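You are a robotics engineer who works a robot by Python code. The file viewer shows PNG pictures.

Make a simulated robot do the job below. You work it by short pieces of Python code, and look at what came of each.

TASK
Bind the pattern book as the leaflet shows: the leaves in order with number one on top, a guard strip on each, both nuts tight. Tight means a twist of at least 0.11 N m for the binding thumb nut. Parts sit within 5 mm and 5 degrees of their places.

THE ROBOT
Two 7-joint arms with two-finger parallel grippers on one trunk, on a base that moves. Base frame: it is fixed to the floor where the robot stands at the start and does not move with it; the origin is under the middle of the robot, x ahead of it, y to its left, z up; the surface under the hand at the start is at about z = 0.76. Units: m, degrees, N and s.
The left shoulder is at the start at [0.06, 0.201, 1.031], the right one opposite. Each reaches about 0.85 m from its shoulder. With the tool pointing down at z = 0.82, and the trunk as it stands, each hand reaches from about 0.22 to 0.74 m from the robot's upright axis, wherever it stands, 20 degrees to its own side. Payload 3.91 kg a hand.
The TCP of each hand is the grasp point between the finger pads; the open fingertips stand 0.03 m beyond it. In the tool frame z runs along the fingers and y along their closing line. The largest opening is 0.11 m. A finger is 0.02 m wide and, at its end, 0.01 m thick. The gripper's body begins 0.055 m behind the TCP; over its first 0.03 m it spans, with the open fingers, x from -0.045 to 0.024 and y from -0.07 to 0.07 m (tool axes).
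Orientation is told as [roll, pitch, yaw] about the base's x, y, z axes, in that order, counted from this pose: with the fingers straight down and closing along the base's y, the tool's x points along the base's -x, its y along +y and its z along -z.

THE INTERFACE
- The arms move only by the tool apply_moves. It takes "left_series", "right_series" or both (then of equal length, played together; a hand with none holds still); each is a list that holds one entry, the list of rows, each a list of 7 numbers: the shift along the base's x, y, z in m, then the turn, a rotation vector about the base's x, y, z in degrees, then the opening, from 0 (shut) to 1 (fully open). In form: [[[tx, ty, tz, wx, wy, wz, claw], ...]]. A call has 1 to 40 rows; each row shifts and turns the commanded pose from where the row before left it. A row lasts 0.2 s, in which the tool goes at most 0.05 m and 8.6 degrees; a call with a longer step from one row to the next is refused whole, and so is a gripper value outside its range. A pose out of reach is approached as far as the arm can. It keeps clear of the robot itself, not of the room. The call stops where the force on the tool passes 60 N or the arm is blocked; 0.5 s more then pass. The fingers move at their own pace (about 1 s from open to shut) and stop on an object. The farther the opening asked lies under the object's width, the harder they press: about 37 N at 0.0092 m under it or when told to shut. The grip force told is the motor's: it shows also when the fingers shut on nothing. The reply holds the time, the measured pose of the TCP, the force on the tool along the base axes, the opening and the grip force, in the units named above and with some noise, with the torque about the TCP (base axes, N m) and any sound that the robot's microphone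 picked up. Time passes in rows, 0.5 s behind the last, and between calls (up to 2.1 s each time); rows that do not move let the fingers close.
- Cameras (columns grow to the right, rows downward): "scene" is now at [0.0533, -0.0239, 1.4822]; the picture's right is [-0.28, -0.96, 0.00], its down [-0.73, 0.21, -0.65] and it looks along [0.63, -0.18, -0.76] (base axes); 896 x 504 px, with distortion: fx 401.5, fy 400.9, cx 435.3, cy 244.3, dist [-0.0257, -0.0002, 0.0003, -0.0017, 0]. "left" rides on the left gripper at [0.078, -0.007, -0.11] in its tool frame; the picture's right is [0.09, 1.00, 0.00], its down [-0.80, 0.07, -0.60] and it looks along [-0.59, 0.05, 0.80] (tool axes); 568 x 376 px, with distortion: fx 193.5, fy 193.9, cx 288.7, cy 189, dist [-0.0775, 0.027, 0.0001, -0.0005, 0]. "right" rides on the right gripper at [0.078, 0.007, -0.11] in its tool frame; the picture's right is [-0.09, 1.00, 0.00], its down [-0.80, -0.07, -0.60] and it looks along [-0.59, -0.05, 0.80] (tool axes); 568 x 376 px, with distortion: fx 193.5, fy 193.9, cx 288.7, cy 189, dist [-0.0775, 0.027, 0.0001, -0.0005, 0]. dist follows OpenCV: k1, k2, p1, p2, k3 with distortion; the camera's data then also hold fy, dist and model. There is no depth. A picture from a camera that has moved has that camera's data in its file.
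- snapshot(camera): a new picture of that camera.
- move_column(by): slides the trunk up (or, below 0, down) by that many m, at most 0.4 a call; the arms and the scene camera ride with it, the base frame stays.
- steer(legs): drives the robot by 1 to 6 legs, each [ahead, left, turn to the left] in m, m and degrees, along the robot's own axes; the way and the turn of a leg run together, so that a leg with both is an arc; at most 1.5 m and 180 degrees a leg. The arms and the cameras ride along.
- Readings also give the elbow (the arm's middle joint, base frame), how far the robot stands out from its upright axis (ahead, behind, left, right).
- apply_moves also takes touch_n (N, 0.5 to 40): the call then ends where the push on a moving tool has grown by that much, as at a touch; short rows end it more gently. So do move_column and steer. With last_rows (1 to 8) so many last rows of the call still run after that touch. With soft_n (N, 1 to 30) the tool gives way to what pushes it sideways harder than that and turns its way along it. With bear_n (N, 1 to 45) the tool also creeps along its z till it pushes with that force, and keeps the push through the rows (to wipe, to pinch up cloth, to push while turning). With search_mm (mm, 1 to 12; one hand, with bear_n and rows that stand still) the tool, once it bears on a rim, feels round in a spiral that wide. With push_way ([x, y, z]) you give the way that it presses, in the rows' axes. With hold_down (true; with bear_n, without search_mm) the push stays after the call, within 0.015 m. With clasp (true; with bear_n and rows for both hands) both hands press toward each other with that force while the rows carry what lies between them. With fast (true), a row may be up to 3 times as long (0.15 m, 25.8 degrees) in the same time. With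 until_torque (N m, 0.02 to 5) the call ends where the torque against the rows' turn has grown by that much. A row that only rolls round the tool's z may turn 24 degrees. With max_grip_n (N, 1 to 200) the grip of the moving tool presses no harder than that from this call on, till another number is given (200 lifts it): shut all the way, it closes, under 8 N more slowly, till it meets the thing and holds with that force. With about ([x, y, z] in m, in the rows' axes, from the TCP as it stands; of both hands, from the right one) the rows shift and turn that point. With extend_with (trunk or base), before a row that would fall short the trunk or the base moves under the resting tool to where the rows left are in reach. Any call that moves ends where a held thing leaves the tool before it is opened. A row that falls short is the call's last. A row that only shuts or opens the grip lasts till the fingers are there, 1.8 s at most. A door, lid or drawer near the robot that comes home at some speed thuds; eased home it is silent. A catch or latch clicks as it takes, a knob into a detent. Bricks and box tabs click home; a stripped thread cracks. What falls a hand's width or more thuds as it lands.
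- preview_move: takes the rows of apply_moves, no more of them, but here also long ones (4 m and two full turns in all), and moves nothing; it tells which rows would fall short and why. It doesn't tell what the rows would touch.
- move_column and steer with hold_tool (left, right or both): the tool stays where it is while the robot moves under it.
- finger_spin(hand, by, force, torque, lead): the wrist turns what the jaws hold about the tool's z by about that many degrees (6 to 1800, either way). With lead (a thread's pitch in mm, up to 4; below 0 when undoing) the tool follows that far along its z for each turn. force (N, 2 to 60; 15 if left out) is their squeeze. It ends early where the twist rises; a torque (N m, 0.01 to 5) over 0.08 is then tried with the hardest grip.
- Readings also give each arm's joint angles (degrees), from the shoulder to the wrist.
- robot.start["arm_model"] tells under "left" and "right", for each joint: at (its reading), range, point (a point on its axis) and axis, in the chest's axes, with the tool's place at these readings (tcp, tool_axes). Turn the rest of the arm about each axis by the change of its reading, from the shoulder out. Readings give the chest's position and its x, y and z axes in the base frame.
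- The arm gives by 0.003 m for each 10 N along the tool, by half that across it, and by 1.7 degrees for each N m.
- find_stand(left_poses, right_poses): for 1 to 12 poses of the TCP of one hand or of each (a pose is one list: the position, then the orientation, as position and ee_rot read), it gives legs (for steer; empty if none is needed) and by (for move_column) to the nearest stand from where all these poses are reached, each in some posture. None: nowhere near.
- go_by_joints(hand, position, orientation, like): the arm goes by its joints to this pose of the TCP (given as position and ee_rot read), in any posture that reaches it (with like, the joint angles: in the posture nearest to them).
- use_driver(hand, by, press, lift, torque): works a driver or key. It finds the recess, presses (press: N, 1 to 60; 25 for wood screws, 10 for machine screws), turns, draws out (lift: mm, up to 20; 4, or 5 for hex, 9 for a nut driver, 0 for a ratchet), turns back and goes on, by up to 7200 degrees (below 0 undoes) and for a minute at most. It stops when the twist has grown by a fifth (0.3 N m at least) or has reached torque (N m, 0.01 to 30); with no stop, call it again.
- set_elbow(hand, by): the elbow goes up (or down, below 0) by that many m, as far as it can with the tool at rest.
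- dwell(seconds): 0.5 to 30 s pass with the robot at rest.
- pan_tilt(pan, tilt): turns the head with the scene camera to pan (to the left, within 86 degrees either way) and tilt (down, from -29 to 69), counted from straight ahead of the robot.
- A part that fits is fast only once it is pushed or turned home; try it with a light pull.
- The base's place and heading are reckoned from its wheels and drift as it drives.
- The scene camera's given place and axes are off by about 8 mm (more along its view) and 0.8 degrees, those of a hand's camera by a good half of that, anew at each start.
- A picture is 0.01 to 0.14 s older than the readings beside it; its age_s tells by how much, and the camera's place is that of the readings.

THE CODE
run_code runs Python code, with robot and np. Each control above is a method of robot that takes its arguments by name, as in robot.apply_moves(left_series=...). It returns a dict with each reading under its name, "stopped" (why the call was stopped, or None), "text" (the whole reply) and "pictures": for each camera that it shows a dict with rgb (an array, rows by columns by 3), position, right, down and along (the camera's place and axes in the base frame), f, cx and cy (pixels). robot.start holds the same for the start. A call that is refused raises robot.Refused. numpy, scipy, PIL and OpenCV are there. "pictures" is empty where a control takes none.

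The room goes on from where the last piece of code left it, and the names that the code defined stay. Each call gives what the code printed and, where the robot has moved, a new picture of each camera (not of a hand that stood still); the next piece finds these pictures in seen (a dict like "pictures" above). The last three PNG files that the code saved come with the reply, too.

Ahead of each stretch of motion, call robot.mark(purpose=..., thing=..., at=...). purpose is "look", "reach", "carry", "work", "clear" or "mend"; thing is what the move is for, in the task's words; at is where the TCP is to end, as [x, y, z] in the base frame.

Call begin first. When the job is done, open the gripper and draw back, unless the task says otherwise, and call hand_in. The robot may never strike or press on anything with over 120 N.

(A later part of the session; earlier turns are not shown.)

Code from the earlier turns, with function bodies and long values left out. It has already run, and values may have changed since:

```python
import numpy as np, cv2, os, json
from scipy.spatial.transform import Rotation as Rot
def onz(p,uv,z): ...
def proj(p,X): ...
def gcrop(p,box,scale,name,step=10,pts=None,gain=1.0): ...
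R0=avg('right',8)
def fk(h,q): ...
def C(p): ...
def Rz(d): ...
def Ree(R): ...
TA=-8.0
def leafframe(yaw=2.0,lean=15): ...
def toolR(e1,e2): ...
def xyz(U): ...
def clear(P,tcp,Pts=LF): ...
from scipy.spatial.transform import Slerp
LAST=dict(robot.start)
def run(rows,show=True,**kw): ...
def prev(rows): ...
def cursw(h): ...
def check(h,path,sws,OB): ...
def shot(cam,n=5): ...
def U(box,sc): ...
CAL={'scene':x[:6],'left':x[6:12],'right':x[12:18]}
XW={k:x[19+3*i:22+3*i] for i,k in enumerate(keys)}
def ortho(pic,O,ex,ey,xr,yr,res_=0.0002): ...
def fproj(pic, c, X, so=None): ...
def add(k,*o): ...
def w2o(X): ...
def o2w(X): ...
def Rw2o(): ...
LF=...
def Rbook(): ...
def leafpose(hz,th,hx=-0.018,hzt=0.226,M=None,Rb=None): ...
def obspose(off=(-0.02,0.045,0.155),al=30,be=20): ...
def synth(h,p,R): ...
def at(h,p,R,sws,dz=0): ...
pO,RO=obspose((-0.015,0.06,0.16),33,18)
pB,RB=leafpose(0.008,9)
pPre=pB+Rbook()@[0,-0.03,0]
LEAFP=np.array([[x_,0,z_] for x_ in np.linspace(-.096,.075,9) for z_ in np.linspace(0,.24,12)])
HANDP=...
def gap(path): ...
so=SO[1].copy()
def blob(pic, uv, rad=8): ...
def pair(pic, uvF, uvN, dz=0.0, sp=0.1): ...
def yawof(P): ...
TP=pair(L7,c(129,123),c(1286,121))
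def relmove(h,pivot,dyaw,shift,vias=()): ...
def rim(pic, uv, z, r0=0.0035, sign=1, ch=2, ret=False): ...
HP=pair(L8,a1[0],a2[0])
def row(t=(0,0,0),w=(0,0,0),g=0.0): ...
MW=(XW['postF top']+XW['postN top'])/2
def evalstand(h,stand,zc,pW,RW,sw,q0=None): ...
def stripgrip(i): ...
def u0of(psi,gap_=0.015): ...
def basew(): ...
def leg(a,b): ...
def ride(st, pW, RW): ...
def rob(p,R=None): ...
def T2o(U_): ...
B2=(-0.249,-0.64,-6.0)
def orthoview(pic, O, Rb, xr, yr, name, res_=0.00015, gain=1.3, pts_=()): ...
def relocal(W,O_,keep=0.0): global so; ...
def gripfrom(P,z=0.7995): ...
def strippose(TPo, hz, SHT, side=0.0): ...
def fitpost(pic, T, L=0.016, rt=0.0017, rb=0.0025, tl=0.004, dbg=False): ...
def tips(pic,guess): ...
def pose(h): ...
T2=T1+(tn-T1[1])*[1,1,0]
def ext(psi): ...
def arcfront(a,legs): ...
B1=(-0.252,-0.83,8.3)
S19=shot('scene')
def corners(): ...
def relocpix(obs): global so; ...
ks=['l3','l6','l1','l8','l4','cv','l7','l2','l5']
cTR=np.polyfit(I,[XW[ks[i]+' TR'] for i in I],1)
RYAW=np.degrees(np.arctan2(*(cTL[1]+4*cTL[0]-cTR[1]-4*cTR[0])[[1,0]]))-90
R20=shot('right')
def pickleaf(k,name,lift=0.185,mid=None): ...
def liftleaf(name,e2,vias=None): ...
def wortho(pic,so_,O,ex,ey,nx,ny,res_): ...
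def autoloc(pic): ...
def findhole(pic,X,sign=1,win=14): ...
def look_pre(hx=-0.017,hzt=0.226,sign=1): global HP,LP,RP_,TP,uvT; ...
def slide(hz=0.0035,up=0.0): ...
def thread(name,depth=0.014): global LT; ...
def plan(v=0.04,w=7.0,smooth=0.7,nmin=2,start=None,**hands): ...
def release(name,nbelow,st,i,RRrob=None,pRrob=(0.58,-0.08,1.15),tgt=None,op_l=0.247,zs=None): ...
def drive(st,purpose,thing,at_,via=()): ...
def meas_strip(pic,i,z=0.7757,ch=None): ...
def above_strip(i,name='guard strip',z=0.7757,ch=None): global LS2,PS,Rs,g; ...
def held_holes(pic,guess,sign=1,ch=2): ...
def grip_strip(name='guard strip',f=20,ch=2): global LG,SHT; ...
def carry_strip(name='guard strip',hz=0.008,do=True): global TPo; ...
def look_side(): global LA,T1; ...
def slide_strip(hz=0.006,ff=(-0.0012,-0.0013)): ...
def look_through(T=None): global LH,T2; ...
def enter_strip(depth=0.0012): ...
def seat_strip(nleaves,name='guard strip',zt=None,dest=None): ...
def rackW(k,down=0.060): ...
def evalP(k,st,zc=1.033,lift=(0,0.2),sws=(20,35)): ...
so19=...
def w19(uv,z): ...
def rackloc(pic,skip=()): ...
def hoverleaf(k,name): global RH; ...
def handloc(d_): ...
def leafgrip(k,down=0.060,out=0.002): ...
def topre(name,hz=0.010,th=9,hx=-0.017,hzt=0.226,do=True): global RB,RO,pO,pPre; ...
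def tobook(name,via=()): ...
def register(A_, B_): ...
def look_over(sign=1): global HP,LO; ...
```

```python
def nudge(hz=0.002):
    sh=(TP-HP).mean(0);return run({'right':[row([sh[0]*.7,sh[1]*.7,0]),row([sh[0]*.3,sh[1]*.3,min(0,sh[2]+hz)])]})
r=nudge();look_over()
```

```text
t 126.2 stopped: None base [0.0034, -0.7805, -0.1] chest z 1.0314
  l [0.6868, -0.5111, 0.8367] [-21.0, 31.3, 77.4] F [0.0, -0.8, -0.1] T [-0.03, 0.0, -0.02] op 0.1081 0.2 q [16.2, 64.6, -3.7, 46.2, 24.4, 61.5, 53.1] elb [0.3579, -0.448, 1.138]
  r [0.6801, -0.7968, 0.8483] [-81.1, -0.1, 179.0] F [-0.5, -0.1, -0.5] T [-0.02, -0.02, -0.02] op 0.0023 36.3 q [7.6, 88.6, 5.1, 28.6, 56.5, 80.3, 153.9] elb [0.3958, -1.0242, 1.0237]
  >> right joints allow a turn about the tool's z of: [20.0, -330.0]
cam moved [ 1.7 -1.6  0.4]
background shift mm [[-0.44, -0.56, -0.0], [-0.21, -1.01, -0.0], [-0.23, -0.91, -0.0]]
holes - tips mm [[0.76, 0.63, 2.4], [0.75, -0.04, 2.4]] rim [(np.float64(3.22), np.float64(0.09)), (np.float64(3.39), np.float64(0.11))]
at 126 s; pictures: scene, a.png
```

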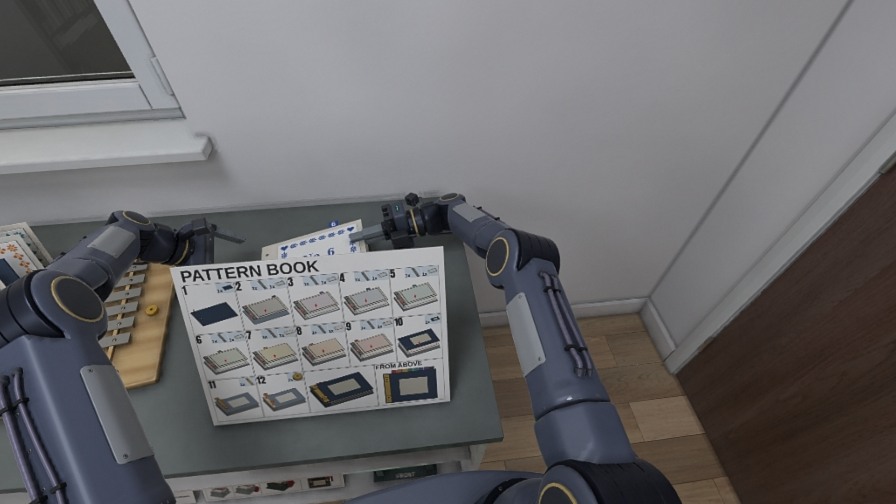

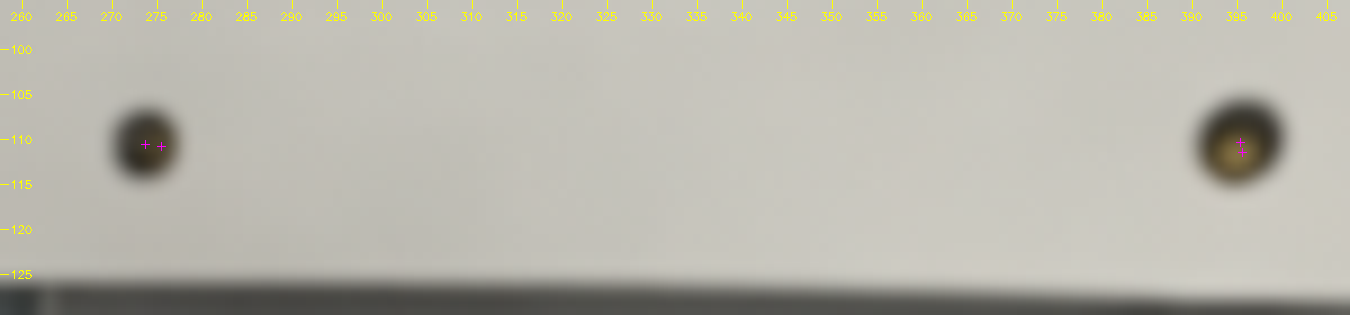

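```python
r=thread('leaf 6')
```

```text
t 127.6 stopped: None base [0.0034, -0.7805, -0.1] chest z 1.0315
  l [0.6868, -0.5113, 0.8367] [-21.0, 31.3, 77.4] F [0.3, 0.7, -0.2] T [0.0, -0.01, -0.03] op 0.1081 0.1 q [16.2, 64.6, -3.7, 46.1, 24.4, 61.5, 53.1] elb [0.3579, -0.448, 1.138]
  r [0.6797, -0.7971, 0.8334] [-81.2, -0.1, 178.9] F [0.1, -1.4, 0.0] T [0.08, 0.01, -0.04] op 0.0023 37.2 q [8.0, 91.1, 5.2, 26.4, 56.4, 80.6, 153.4] elb [0.3966, -1.0241, 1.0134]
  >> right joints allow a turn about the tool's z of: [20.0, -330.0]
at 128 s; pictures: scene, right, a.png
```

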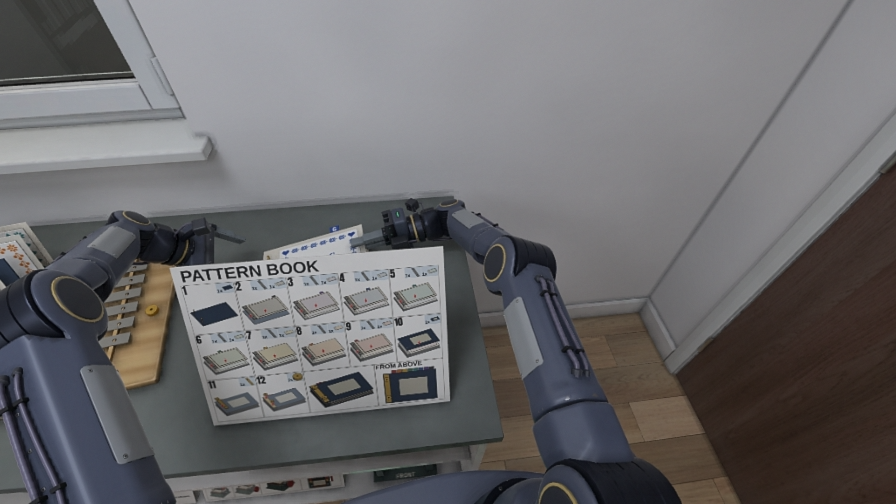

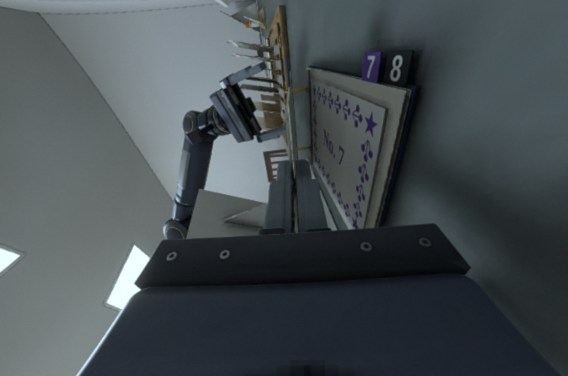

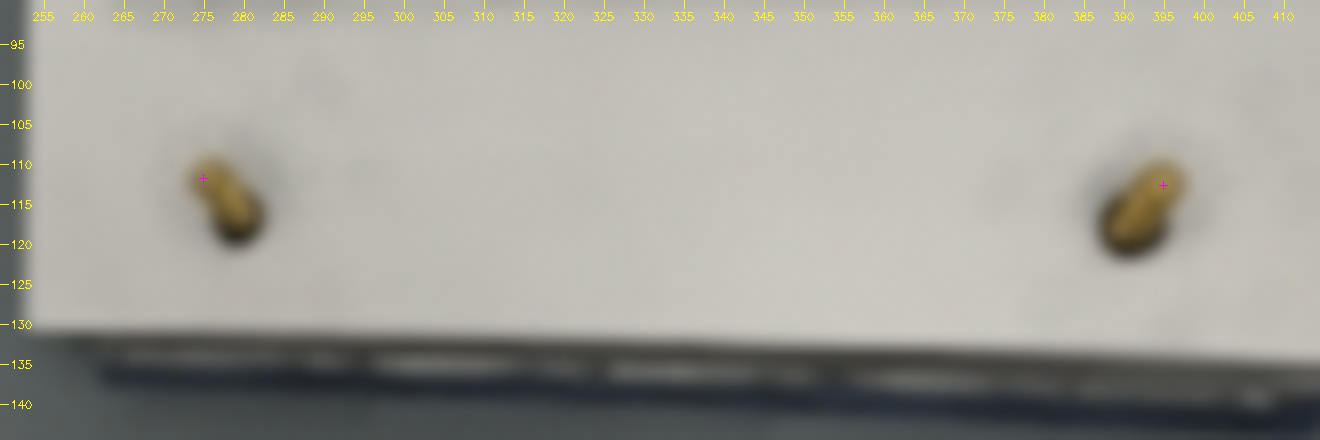

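```python
f_=U((200,0),3.5)
oR=[f_(*x_) for x_ in[(432,5),(437,50),(455,95),(485,118),(520,124),(600,118),(700,107),(790,92),(850,55),(888,8)]]
for z_ in(0.05,0.12,0.2):
    P=onz(C(R0),oR,z_);print(z_,P[:,:2].round(3).tolist(),'support',[round((P[:,:2]@[np.cos(np.radians(k)),-np.sin(np.radians(k))]).max(),3) for k in(0,10,30,45,55)],[round(ext(k),3) for k in(0,10,30,45,55)])
for st in((-0.288,-0.15,45),(-0.288,-0.17,50),(-0.288,-0.19,55)):
    G,R,e2=rackW('l5')
    for p_ in(G,G+0.11*e2,G+0.08*e2+[0,0,0.12]):
        q,e,cl=evalstand('right',st,1.032,p_,R,25,[-20,80,8,40,57,85,75]);print(st,q.round(0),round(e,2),cl[:3].round(3))
```

```text
0.05 [[0.105, -0.233], [0.149, -0.226], [0.198, -0.202], [0.226, -0.161], [0.236, -0.114], [0.238, -0.005], [0.237, 0.129], [0.231, 0.246], [0.201, 0.311], [0.162, 0.34]] support [np.float64(0.238), np.float64(0.253), np.float64(0.276), np.float64(0.283), np.float64(0.279)] [np.float64(0.25), np.float64(0.27), np.float64(0.295), np.float64(0.3), np.float64(0.297)]
0.12 [[0.116, -0.243], [0.158, -0.237], [0.203, -0.215], [0.23, -0.176], [0.239, -0.131], [0.241, -0.029], [0.24, 0.096], [0.234, 0.206], [0.206, 0.268], [0.17, 0.295]] support [np.float64(0.241), np.float64(0.259), np.float64(0.287), np.float64(0.295), np.float64(0.292)] [np.float64(0.25), np.float64(0.27), np.float64(0.295), np.float64(0.3), np.float64(0.297)]
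0.2 [[0.129, -0.255], [0.167, -0.249], [0.209, -0.228], [0.234, -0.193], [0.243, -0.151], [0.245, -0.057], [0.243, 0.059], [0.238, 0.161], [0.212, 0.218], [0.179, 0.243]] support [np.float64(0.245), np.float64(0.266), np.float64(0.299), np.float64(0.31), np.float64(0.307)] [np.float64(0.25), np.float64(0.27), np.float64(0.295), np.float64(0.3), np.float64(0.297)]
(-0.288, -0.15, 45) [51. 76. 11. 34. 61. 91. 73.] 0.0 [0.129 0.109 0.134]
(-0.288, -0.15, 45) [47. 68. 11. 30. 62. 93. 84.] 0.0 [0.141 0.121 0.146]
(-0.288, -0.15, 45) [46. 57. 12. 37. 64. 91. 90.] 0.0 [0.158 0.138 0.163]
(-0.288, -0.17, 50) [56. 73. 13. 38. 61. 90. 70.] 0.0 [0.123 0.103 0.128]
(-0.288, -0.17, 50) [53. 65. 13. 35. 62. 91. 82.] 0.0 [0.138 0.118 0.143]
(-0.288, -0.17, 50) [52. 54. 14. 41. 64. 90. 88.] 0.0 [0.158 0.138 0.163]
(-0.288, -0.19, 55) [61. 71. 14. 42. 61. 89. 69.] 0.0 [0.119 0.099 0.124]
(-0.288, -0.19, 55) [58. 62. 15. 39. 63. 90. 80.] 0.0 [0.136 0.116 0.141]
(-0.288, -0.19, 55) [58. 51. 16. 44. 64. 89. 86.] 0.0 [0.157 0.139 0.163]
at 128 s; pictures: none, as the robot has not moved
```

```python
def ext(psi): return 0.134*abs(np.cos(np.radians(psi)))+0.148*abs(np.sin(np.radians(psi)))+0.113
P5=(-0.298,-0.18,52)
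def robframe(st,pW,RW):
    Rb=Rz(st[2]+TA);return Rb.T@(np.array(pW)-xyz([st[0],st[1],0])),Rb.T@RW
G,R,e2=rackW('l5');pr5,Rr5=robframe(P5,G+[-0.03,-0.02,0.28],R);print(pr5,Ree(Rr5))
r=release('leaf 6',2,B2,3,RRrob=Rr5,pRrob=pr5)
r=drive(B2,'reach','guard strip',w2o(stripgrip(3)))
autoloc(shot('scene'));LS=shot('left',8)
above_strip(3)
```

```text
[ 0.5318 -0.5091  1.1379] [-90.      75.4    137.9305]
  left sw 12 clear [0.144 0.124 0.034 0.084 0.084] err 0.0 qmin [ 15.  29. -10.  45. -13.  61.  52.] qmax [28. 65. -8. 79. 28. 68. 75.]
  right sw 20 clear [0.074 0.054 0.071 0.096 0.115] err 0.0 qmin [ 2. 30. -0. 25. 61. 55. 88.] qmax [ 55.  90.  10.  82.  74.  92. 153.]
preview: every row is in reach
t 136.1 stopped: None base [0.0034, -0.7805, -0.1] chest z 1.034
  l [0.4424, -0.2633, 0.9245] [-0.1, -0.5, 105.6] F [0.6, 0.0, 0.6] T [0.03, -0.02, 0.02] op 0.0266 0.1 q [14.6, 31.4, -31.1, 80.0, 0.2, 58.8, 65.7] elb [0.2335, -0.4375, 1.2906]
  r [0.5345, -1.291, 1.1389] [-89.6, 75.2, 138.3] F [-0.8, 0.6, 0.6] T [-0.02, 0.05, -0.01] op 0.0211 0.0 q [53.3, 37.9, 6.6, 53.9, 71.0, 93.6, 88.3] elb [0.1875, -1.2291, 1.2289]
  >> left joints allow a turn about the tool's z of: [260.0, -140.0]
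  >> right joints allow a turn about the tool's z of: [80.0, -260.0]
[[0.005, 0.189, -14.392]] (np.float64(0.016), array([-0.249, -0.64 , -6.   ]))
t 138.0 stopped: None base [0.0319, -0.5868, -14.6] chest z 1.0344
  l [0.5844, -0.1938, 0.9243] [-0.1, -0.4, 91.5] F [-1.3, 0.9, -0.4] T [0.02, -0.01, 0.03] op 0.0266 0.0 q [14.6, 31.4, -31.1, 79.9, 0.2, 58.9, 65.7] elb [0.3423, -0.3118, 1.292]
  r [0.4222, -1.2155, 1.1383] [-89.5, 75.2, 124.2] F [0.1, 0.5, 0.3] T [0.03, 0.0, -0.01] op 0.0211 0.1 q [53.4, 37.8, 6.6, 54.1, 71.0, 93.7, 88.2] elb [0.1028, -1.0683, 1.2273]
[-0.2503 -0.6329 -6.1076]
15 patches
base [-0.2508 -0.6327 -6.255 ] moved by [-0.0006  0.0003 -0.1474] res [-0.2 -0.  -0.  -0.1  0.  -0.1 -0.2 -0.  -0.   0.   0.1 -0.  -0.1 -0.   0.   0.   0.1 -0.  -0.1  0.1  0.1  0.   0.2 -0.  -0.   0.   0.   0.   0.2  0. ]
strip [[0.5856, -0.1698, 0.7757], [0.5879, -0.2695, 0.7757]] len 0.0997 yaw 91.34 vs model mm [[-1.2, -1.2], [-1.1, -0.9]]
t 139.6 stopped: None base [0.0319, -0.5869, -14.6] chest z 1.0344
  l [0.5852, -0.2001, 0.818] [-0.2, 0.3, 91.5] F [0.1, -0.2, -0.4] T [-0.01, 0.0, 0.02] op 0.0266 0.0 q [20.8, 42.3, -27.8, 82.3, 4.8, 45.6, 62.8] elb [0.388, -0.3033, 1.2423]
  r [0.4222, -1.2158, 1.1382] [-89.5, 75.2, 124.2] F [-0.3, -0.2, 0.1] T [-0.01, -0.02, -0.01] op 0.0211 0.0 q [53.4, 37.8, 6.6, 54.1, 71.0, 93.7, 88.2] elb [0.1028, -1.0683, 1.2273]
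  >> left joints allow a turn about the tool's z of: [270.0, -140.0]
strip [[0.5862, -0.169, 0.7757], [0.5885, -0.2687, 0.7757]] len 0.0998 yaw 91.35 vs model mm [[-0.6, -0.4], [-0.5, -0.2]]
left to go mm [ -0.    1.9 -18.4] deg [ 0.27  0.15 -0.11]
at 140 s; pictures: scene, right, left, a.png
```

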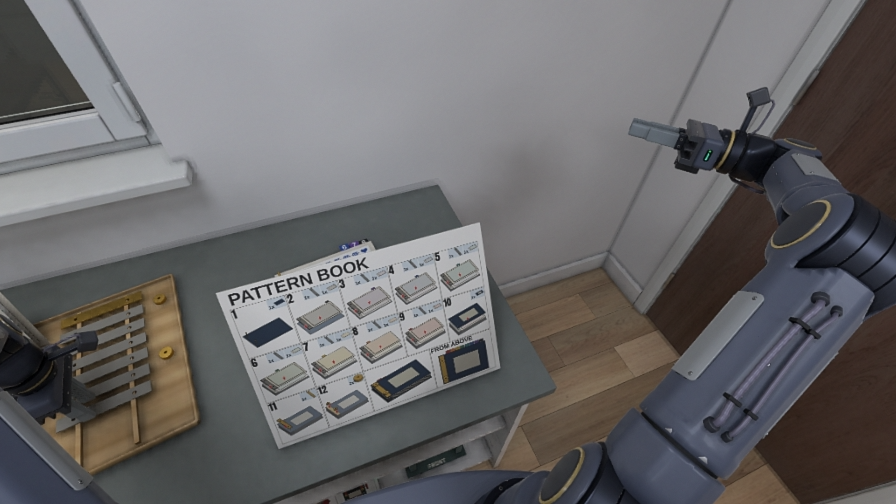

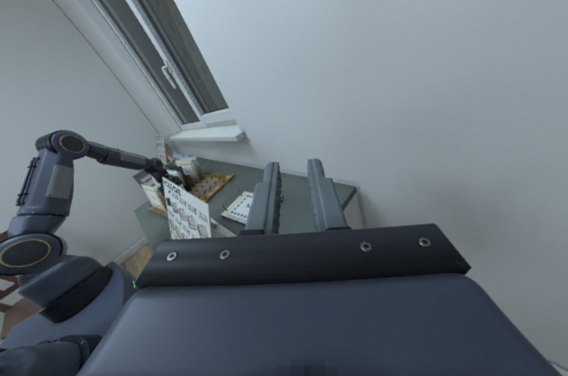

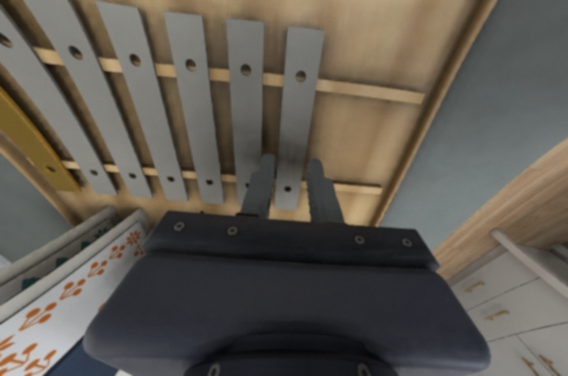

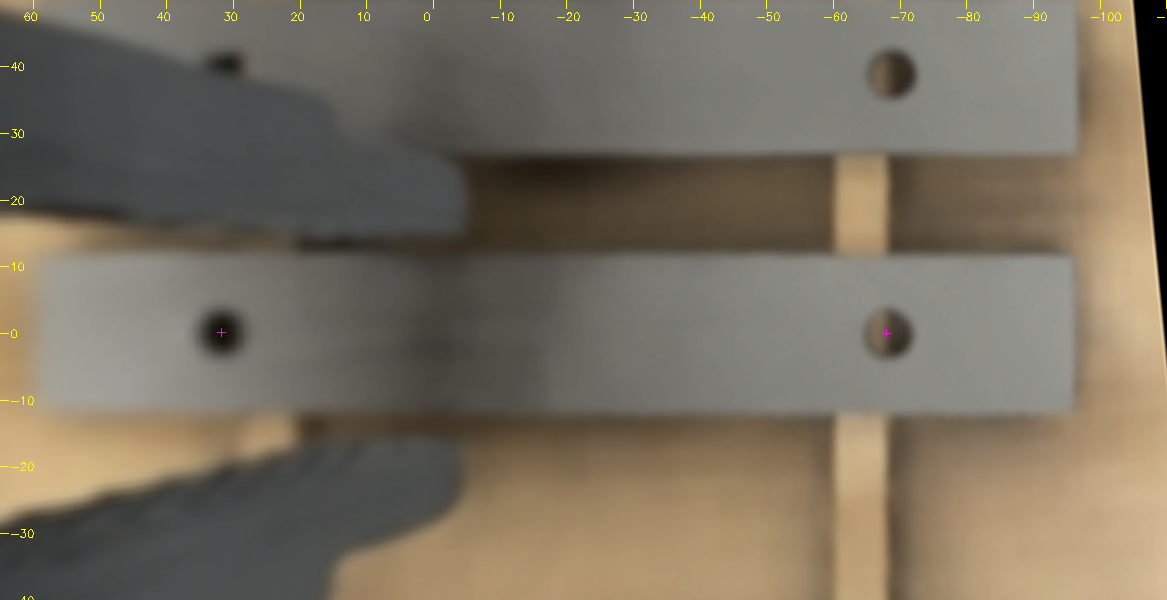

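```python
grip_strip();r=carry_strip();look_side()
```

```text
t 141.5 stopped: None base [0.0319, -0.5869, -14.6] chest z 1.0344
  l [0.5855, -0.1963, 0.7994] [0.2, -0.5, 91.6] F [-0.4, -0.3, -0.6] T [0.03, -0.01, 0.0] op 0.0231 16.9 q [21.6, 44.7, -27.7, 82.0, 4.9, 43.5, 62.8] elb [0.3936, -0.3043, 1.2282]
  r [0.4223, -1.2158, 1.1382] [-89.5, 75.2, 124.2] F [0.1, 0.5, 0.4] T [0.0, 0.0, 0.01] op 0.0211 0.0 q [53.4, 37.8, 6.6, 54.1, 71.0, 93.7, 88.2] elb [0.1028, -1.0683, 1.2273]
  >> left joints allow a turn about the tool's z of: [270.0, -140.0]
rim [([287.2, 198.2], np.float64(3.01), np.float64(0.08)), ([302.6, 73.4], np.float64(3.68), np.float64(0.05))]
holes in tool [[-0.0285, -0.0001, 0.0228], [0.0715, 0.0003, 0.0221]]
  left sw 10 clear [0.154 0.135 0.054 0.089 0.074] err 0.0 qmin [ -3.  38. -13.  62. -15.  44.  16.] qmax [ 34.  59.  -8.  82. -12.  59.  76.]
preview: every row is in reach
t 145.6 stopped: None base [0.0319, -0.5869, -14.6] chest z 1.0347
  l [0.6863, -0.5165, 0.8387] [0.1, 0.2, -1.2] F [0.1, -0.1, -0.5] T [0.01, 0.05, 0.02] op 0.0231 17.4 q [-1.6, 58.0, -8.2, 63.0, -15.2, 59.3, 18.2] elb [0.4336, -0.4259, 1.2031]
  r [0.4237, -1.2164, 1.1372] [-89.6, 75.2, 124.0] F [-0.2, -0.8, -0.1] T [-0.01, -0.04, -0.02] op 0.0211 0.1 q [53.4, 37.7, 6.6, 54.2, 71.0, 93.7, 88.2] elb [0.102, -1.0655, 1.2296]
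  >> left joints allow a turn about the tool's z of: [210.0, -180.0]
tips [[0.715, -0.5754, 0.8078], [0.615, -0.5729, 0.8078]] -1.46 vs model mm [[-0.1, -0.4, 0.0], [0.4, -0.2, 0.0]]
at 146 s; pictures: scene, left, a.png
```

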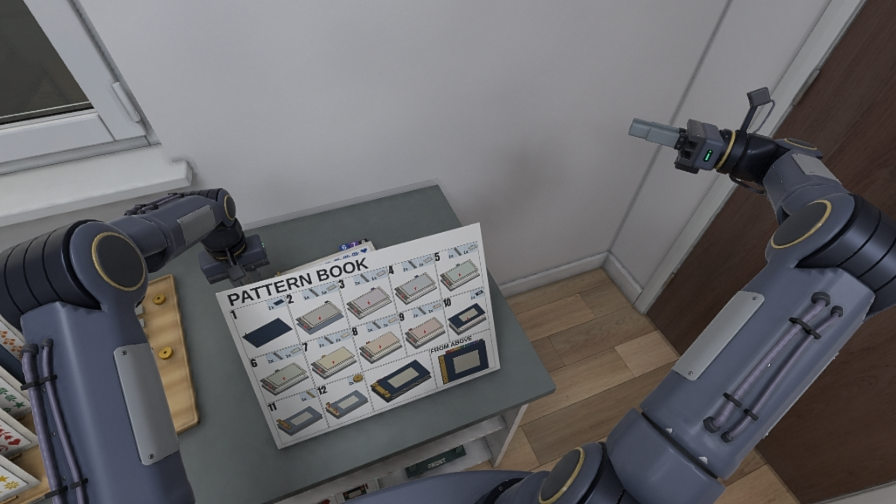

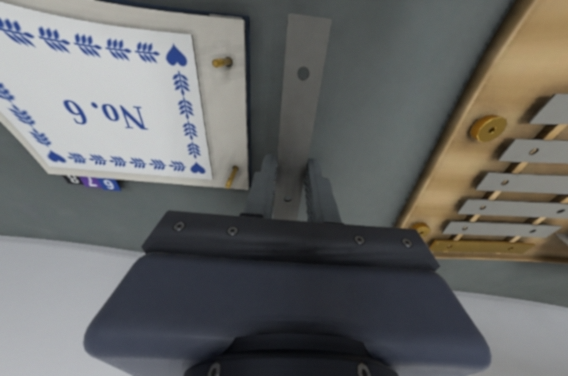

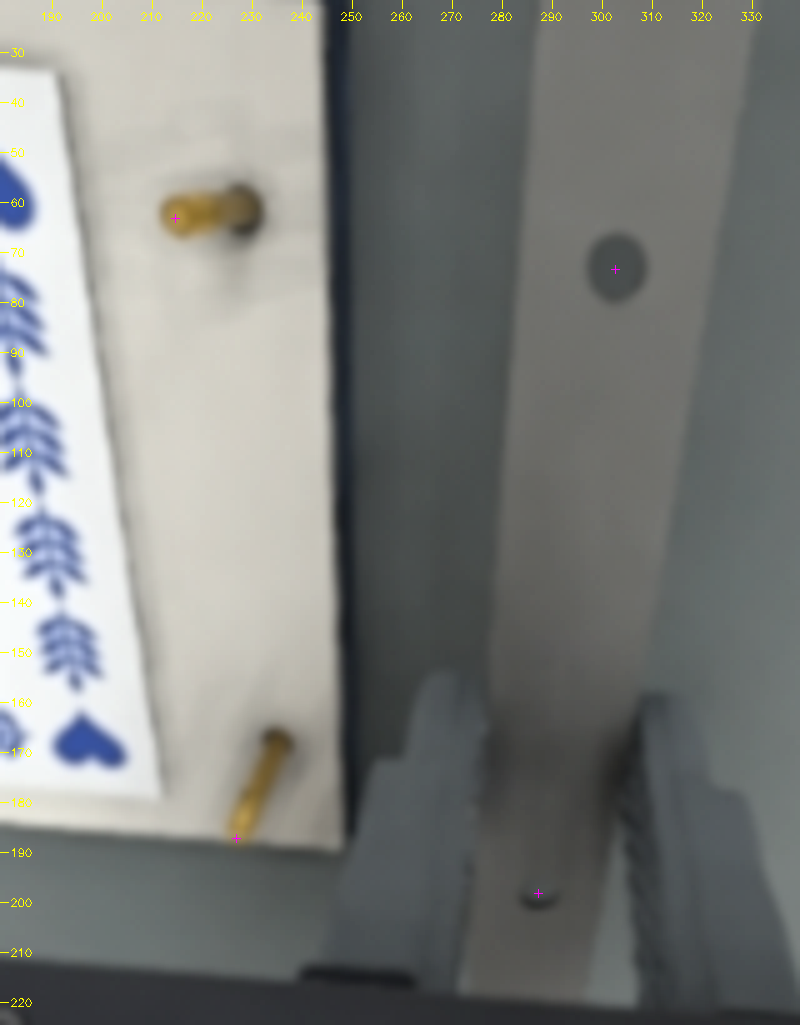

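```python
r=slide_strip(ff=(0,0));look_through()
```

```text
t 147.0 stopped: None base [0.0319, -0.5869, -14.6] chest z 1.0347
  l [0.6858, -0.5737, 0.8361] [-0.2, -0.2, -1.6] F [0.7, 0.2, 0.9] T [0.07, 0.0, -0.03] op 0.0231 17.2 q [-6.5, 62.0, -8.0, 59.1, -14.9, 60.6, 22.8] elb [0.4345, -0.4595, 1.1972]
  r [0.4236, -1.2163, 1.1373] [-89.6, 75.2, 124.0] F [-0.6, -0.3, -0.4] T [-0.02, 0.05, 0.0] op 0.0211 0.1 q [53.4, 37.7, 6.6, 54.3, 71.0, 93.7, 88.1] elb [0.1009, -1.0697, 1.2281]
  >> left joints allow a turn about the tool's z of: [210.0, -170.0]
holes-tips by arm mm [[-0.56, -0.12, 6.49], [-0.68, 0.62, 6.72]] by sight [[0.39, 0.36, 6.49], [0.27, 1.11, 6.72]]
at 147 s; pictures: scene, left, a.png
```

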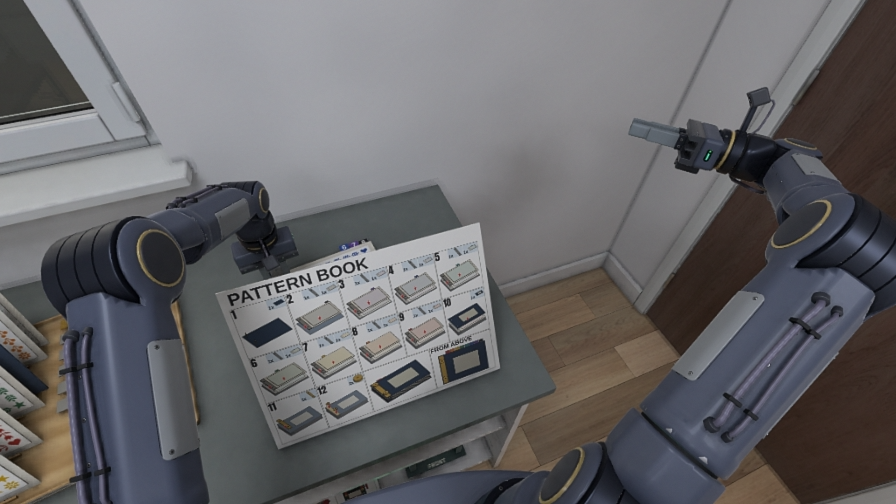

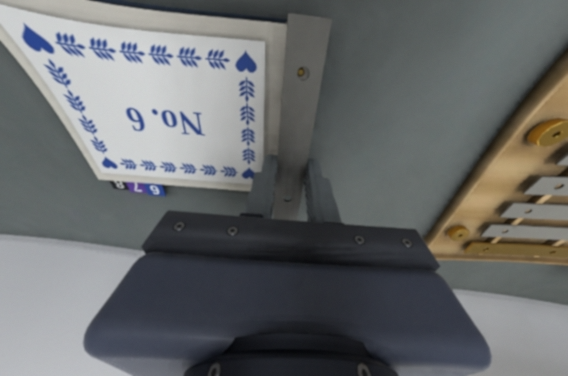

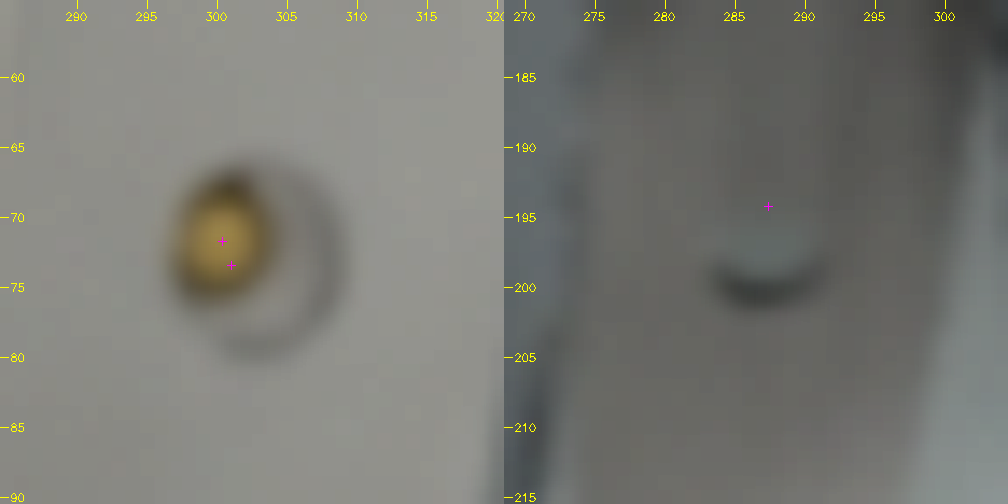

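```python
r=enter_strip();look_through(T2)
```

```text
t 148.0 stopped: None base [0.0319, -0.5869, -14.6] chest z 1.0347
  l [0.6853, -0.5744, 0.8291] [0.0, -0.1, -1.2] F [0.1, -0.5, -0.8] T [0.0, -0.01, 0.0] op 0.0231 17.3 q [-6.4, 62.9, -8.1, 58.9, -14.8, 59.9, 23.3] elb [0.4379, -0.4631, 1.189]
  r [0.4236, -1.2165, 1.1372] [-89.6, 75.2, 124.0] F [-0.8, 0.3, -0.1] T [0.02, -0.01, -0.02] op 0.0211 0.0 q [53.4, 37.7, 6.6, 54.2, 71.0, 93.7, 88.2] elb [0.1017, -1.0704, 1.2293]
  >> left joints allow a turn about the tool's z of: [210.0, -170.0]
holes-tips by arm mm [[-0.08, 0.9, -1.41], [-0.22, 0.74, -0.7]] by sight [[0.42, -0.11, -1.41], [0.27, -0.26, -0.7]]
at 148 s; pictures: scene, left, a.png
```

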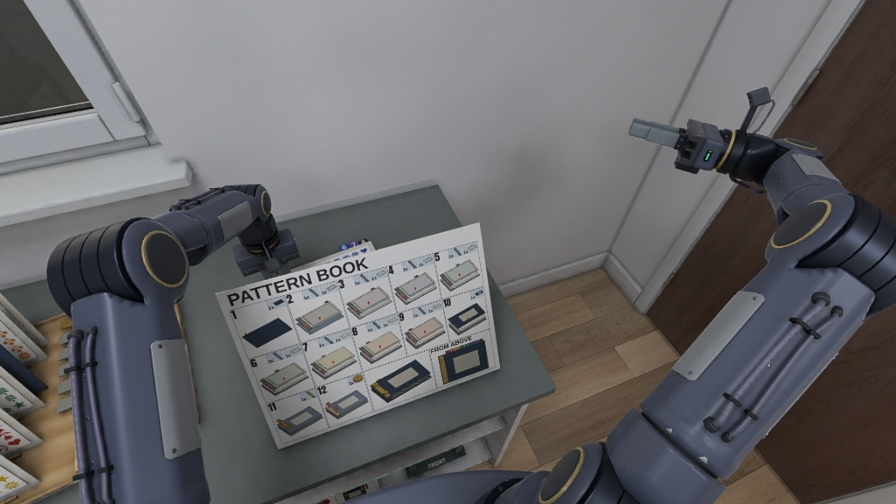

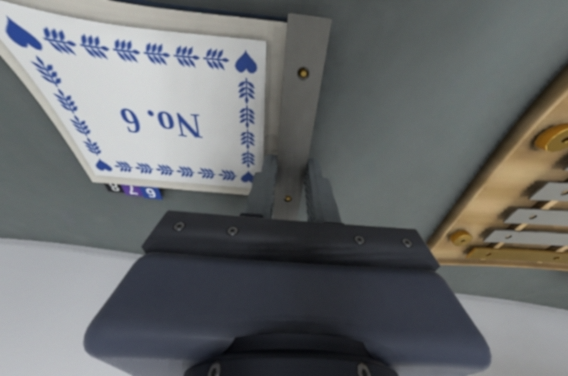

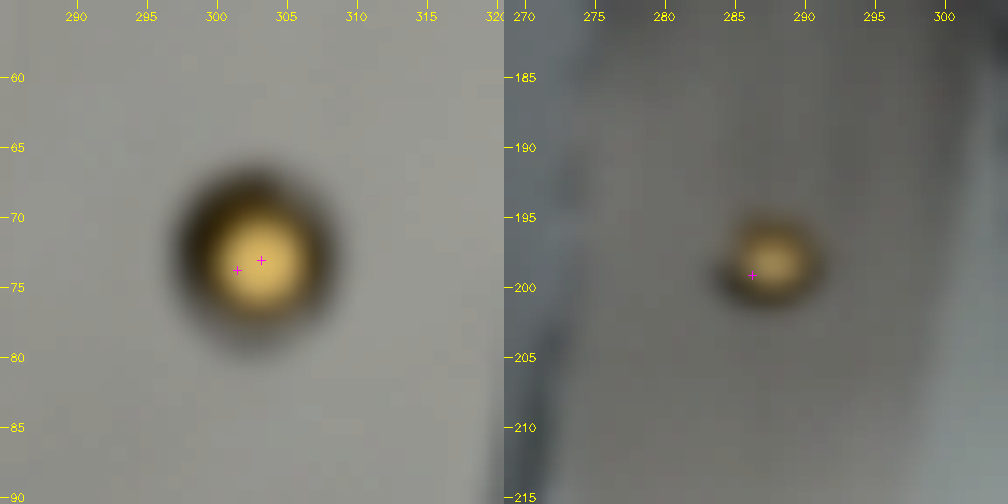

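```python
r=seat_strip(3)
def sweep(pts_):
    # least gap of both arms (and a held leaf) to the leaflet while the base follows these stands
    x_,y_,h_=LAST['robot x, y, heading'];zc=LAST['chest position'][2];m=9;S_=np.array(pts_[0],float);arms=[]
    for h in('left','right'):
        t,R,P,_=fk(h,LAST[h+'_joint angles']);E=t+(np.r_[HANDP,LEAFP] if h=='right' and LAST['right_grasp_force']>10 else HANDP)@R.T;arms.append((P+[0,0,zc],t-.1*R[:,2]+[0,0,zc],E+[0,0,zc]))
    for a_,b_ in zip(pts_[:-1],pts_[1:]):
        l=leg(a_,b_)
        for i in range(20):
            S_[2]+=l[2]/40;S_[:2]+=(Rz(S_[2])@[l[0]/20,l[1]/20,0])[:2];S_[2]+=l[2]/40;Lr=(LF-[S_[0],S_[1],0])@Rz(S_[2])
            for P,t,E in arms: m=min(m,clear(P,t,Lr)[:3].min(),np.linalg.norm(Lr[::3,None]-E[None],axis=2).min())
    return round(m,3)
for via in([],[(-0.32,-0.40,23)],[(-0.31,-0.40,23)],[(-0.30,-0.35,12)]):
    P_=[basew()]+via+[P5];print(via,arcfront(basew(),[leg(a_,b_) for a_,b_ in zip(P_[:-1],P_[1:])]),sweep(P_))
```

```text
t 149.5 stopped: None base [0.0319, -0.5869, -14.6] chest z 1.0347
  l [0.6859, -0.5743, 0.8006] [0.0, -0.1, -1.2] F [0.0, 0.0, -0.1] T [-0.04, 0.03, -0.01] op 0.0231 16.7 q [-5.4, 65.6, -8.3, 58.8, -14.9, 57.2, 23.3] elb [0.4412, -0.4636, 1.1725]
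  r [0.4237, -1.2165, 1.1372] [-89.6, 75.2, 124.0] F [1.0, -0.5, 0.0] T [0.0, -0.01, 0.01] op 0.0211 0.1 q [53.4, 37.7, 6.6, 54.2, 71.0, 93.7, 88.2] elb [0.1018, -1.0681, 1.227]
  >> left joints allow a turn about the tool's z of: [210.0, -170.0]
let go at [ 0.6872 -0.5743  0.8019]
t 153.8 stopped: None base [0.0319, -0.5869, -14.6] chest z 1.0338
  l [0.6603, -0.357, 1.0984] [-20.9, 31.5, 63.4] F [-0.4, 0.4, -1.0] T [0.04, -0.01, -0.01] op 0.1084 0.1 q [19.7, 29.7, -8.0, 56.8, 23.3, 87.2, 54.7] elb [0.3328, -0.301, 1.2921]
  r [0.4226, -1.2146, 1.1393] [-89.4, 75.2, 124.1] F [0.0, -0.2, -0.2] T [0.0, -0.04, 0.0] op 0.0211 0.1 q [53.4, 37.8, 6.6, 54.1, 71.0, 93.7, 88.2] elb [0.099, -1.0678, 1.2296]
  >> left joints allow a turn about the tool's z of: [240.0, -120.0]
[] (np.float64(0.0794), array([-0.298, -0.18 , 52.   ])) 0.102
[(-0.32, -0.4, 23)] (np.float64(0.0194), array([-0.298, -0.18 , 52.   ])) 0.079
[(-0.31, -0.4, 23)] (np.float64(0.0222), array([-0.298, -0.18 , 52.   ])) 0.081
[(-0.3, -0.35, 12)] (np.float64(0.0248), array([-0.298, -0.18 , 52.   ])) 0.066
at 154 s; pictures: scene, left, b.png
```

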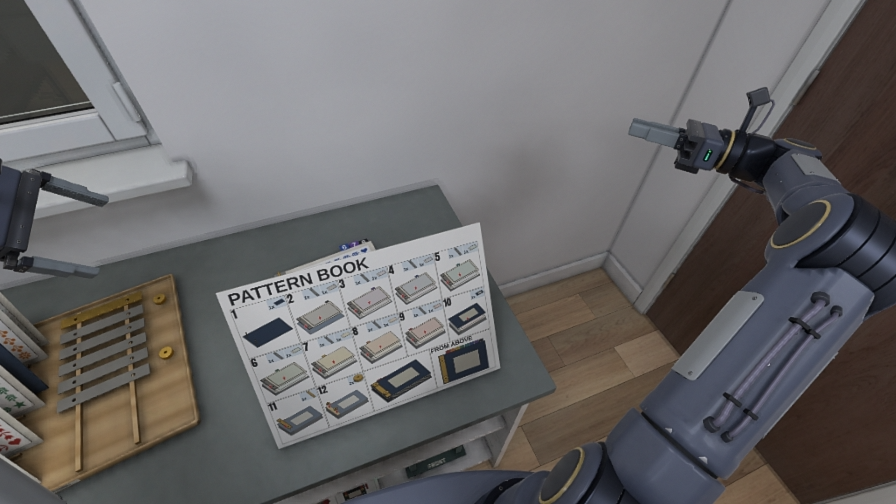

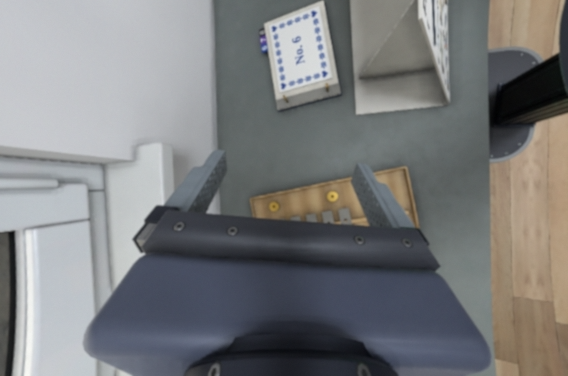

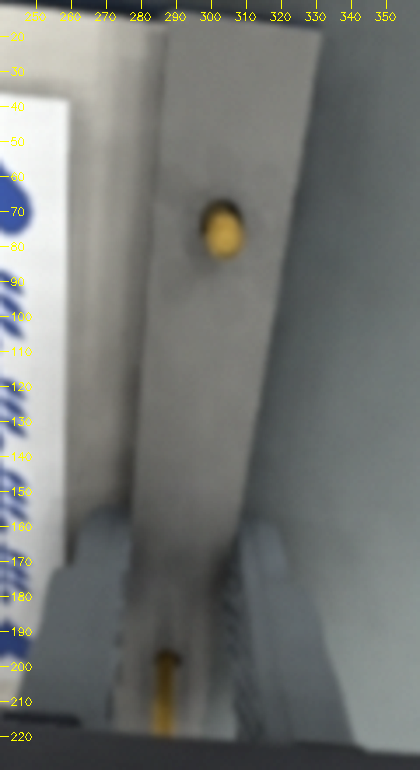

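```python
LEFT=['l3','l1','l4','cv','l2','l5']
r=drive(P5,'reach','leaf 5',w2o(rackW('l5')[0]),via=[(-0.325,-0.40,23)])
SP=shot('scene');rackloc(SP)
gcrop(SP,(380,150,896,504),2.5,'a.png',step=20,pts=proj(C(SP),w2o([XW[k] for k in corners()+['nut','nut2']])))
G,Rg_,e1,e2=leafgrip('l5');at('right',G,Rg_,(20,30));at('right',G+0.11*e2,Rg_,(25,))
```

```text
[[-0.04, 0.244, 29.255], [0.157, 0.16, 29.0]] (np.float64(0.0182), array([-0.298, -0.18 , 52.   ]))
t 157.5 stopped: None base [0.0501, -0.1344, 43.2] chest z 1.0344
  l [0.1898, 0.5164, 1.0987] [-21.1, 31.4, 120.9] F [0.0, -0.6, 0.2] T [0.0, 0.0, 0.0] op 0.1084 0.0 q [19.7, 29.7, -8.0, 56.8, 23.3, 87.2, 54.6] elb [-0.0377, 0.274, 1.2917]
  r [0.7874, -0.142, 1.1372] [-89.4, 75.2, -178.1] F [-0.5, -0.2, 0.1] T [0.02, -0.04, 0.02] op 0.0211 0.1 q [53.4, 37.8, 6.6, 54.1, 71.0, 93.7, 88.2] elb [0.4888, -0.3356, 1.2292]
[-0.2985 -0.1824 51.545 ]
['_tNL', '_tFR', '_n1', '_n2', '_lfb', '_r1', '_r2', '_lab', '_sail', '_sail2']
base [-0.2953 -0.1801 52.1672] moved by [0.0032 0.0023 0.6222] res [ 0.1  0.   0.3  0.2  0.2  0.1 -0.1  0.2 -1.2 -0.9  0.1  0.1  0.1  0.1 -0.   0.3  0.2  0.  -0.1 -0.2]
  right 20 [56. 73.  8. 37. 66. 91. 70.] err 0.0 clear [0.131 0.111 0.136 0.317] 0.372 low 0.797
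  right 30 [59. 74. 19. 37. 56. 88. 72.] err 0.0 clear [0.115 0.095 0.12  0.317] 0.372 low 0.797
  right 25 [55. 65. 14. 34. 63. 91. 82.] err 0.0 clear [0.137 0.117 0.142 0.308] 0.367 low 0.904
at 157 s; pictures: scene, right, left, a.png
```

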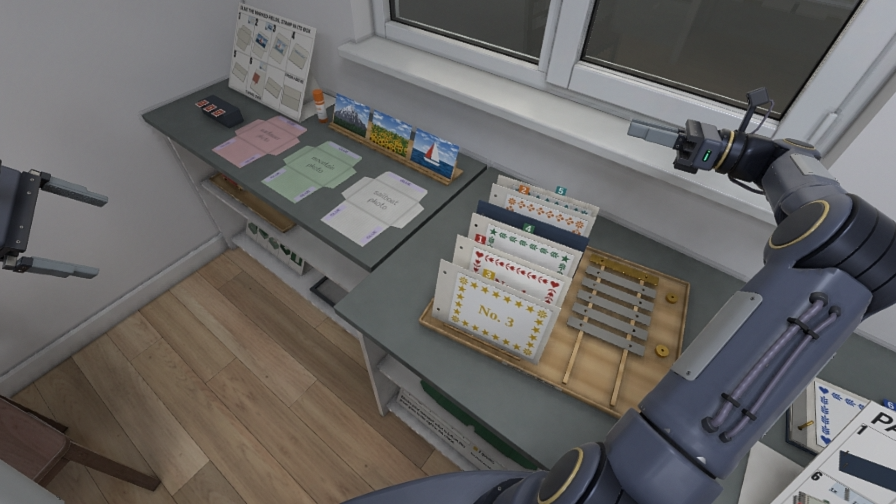

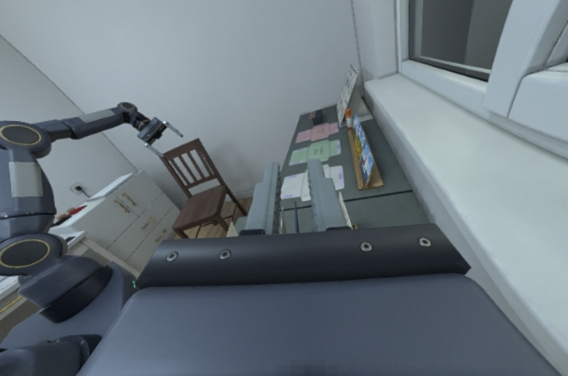

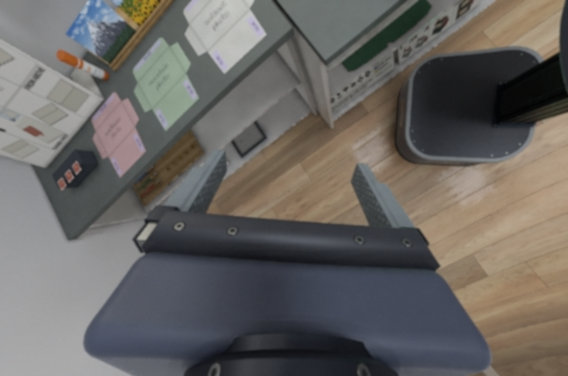

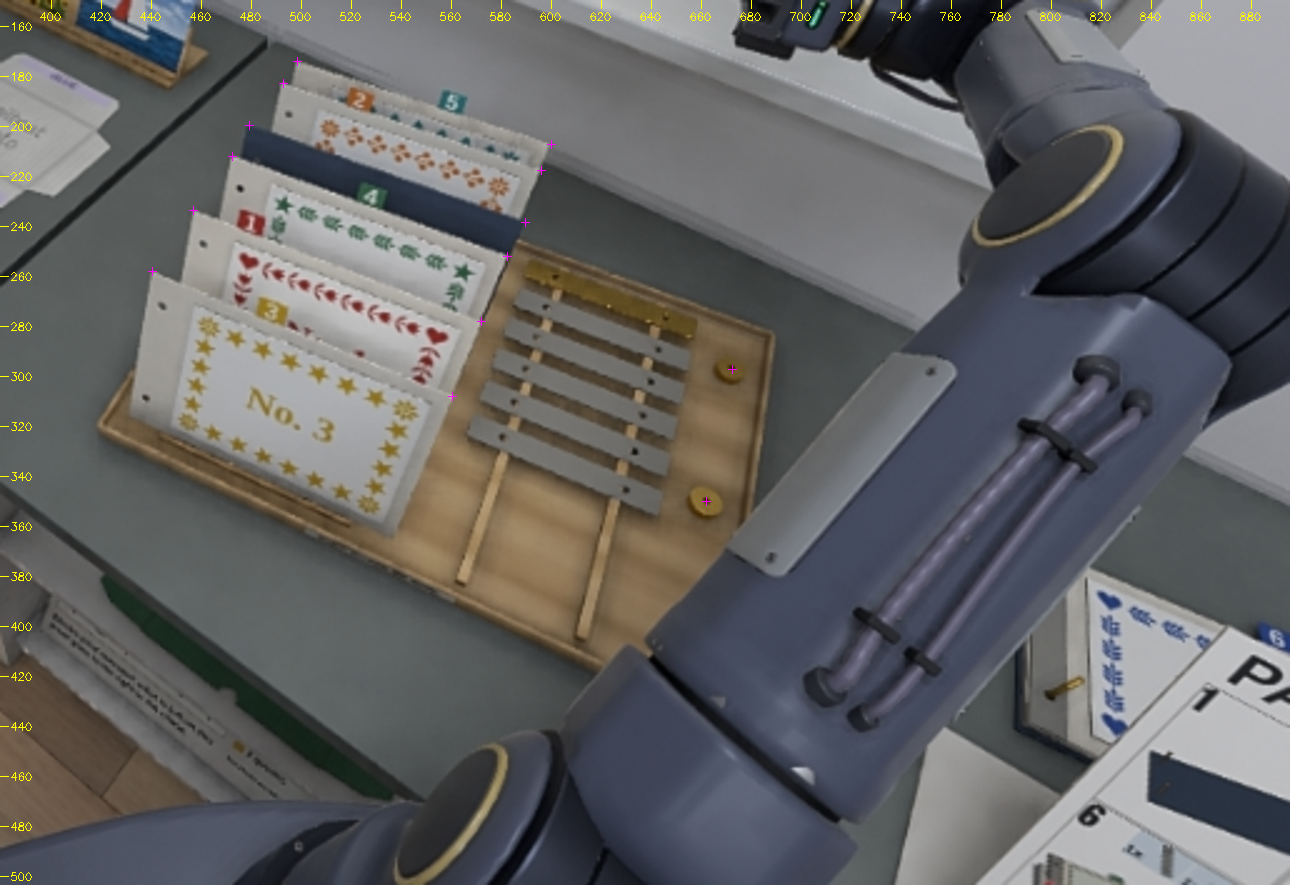

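```python
RQ=shot('right',4)
def sillpts(u,z): return xyz([[u,v_,z] for v_ in np.linspace(-0.3,0.9,13)])
def soproj(pic,so_,X): return fproj(pic,CAL[pic['cam']],X,so_)
mk=lambda pic,so_:np.concatenate([soproj(pic,so_,sillpts(0.59,z_)) for z_ in(0.98,0.95)])
gcrop(R20,(340,0,568,150),5,'a.png',pts=mk(R20,so19),step=20)
gcrop(RQ,(340,40,568,300),3.5,'b.png',pts=mk(RQ,so),step=20)
gcrop(S19,(0,90,560,190),2.4,'c.png',pts=mk(S19,so19),step=20)
```

```text
at 157 s; pictures: a.png, b.png, c.png
```

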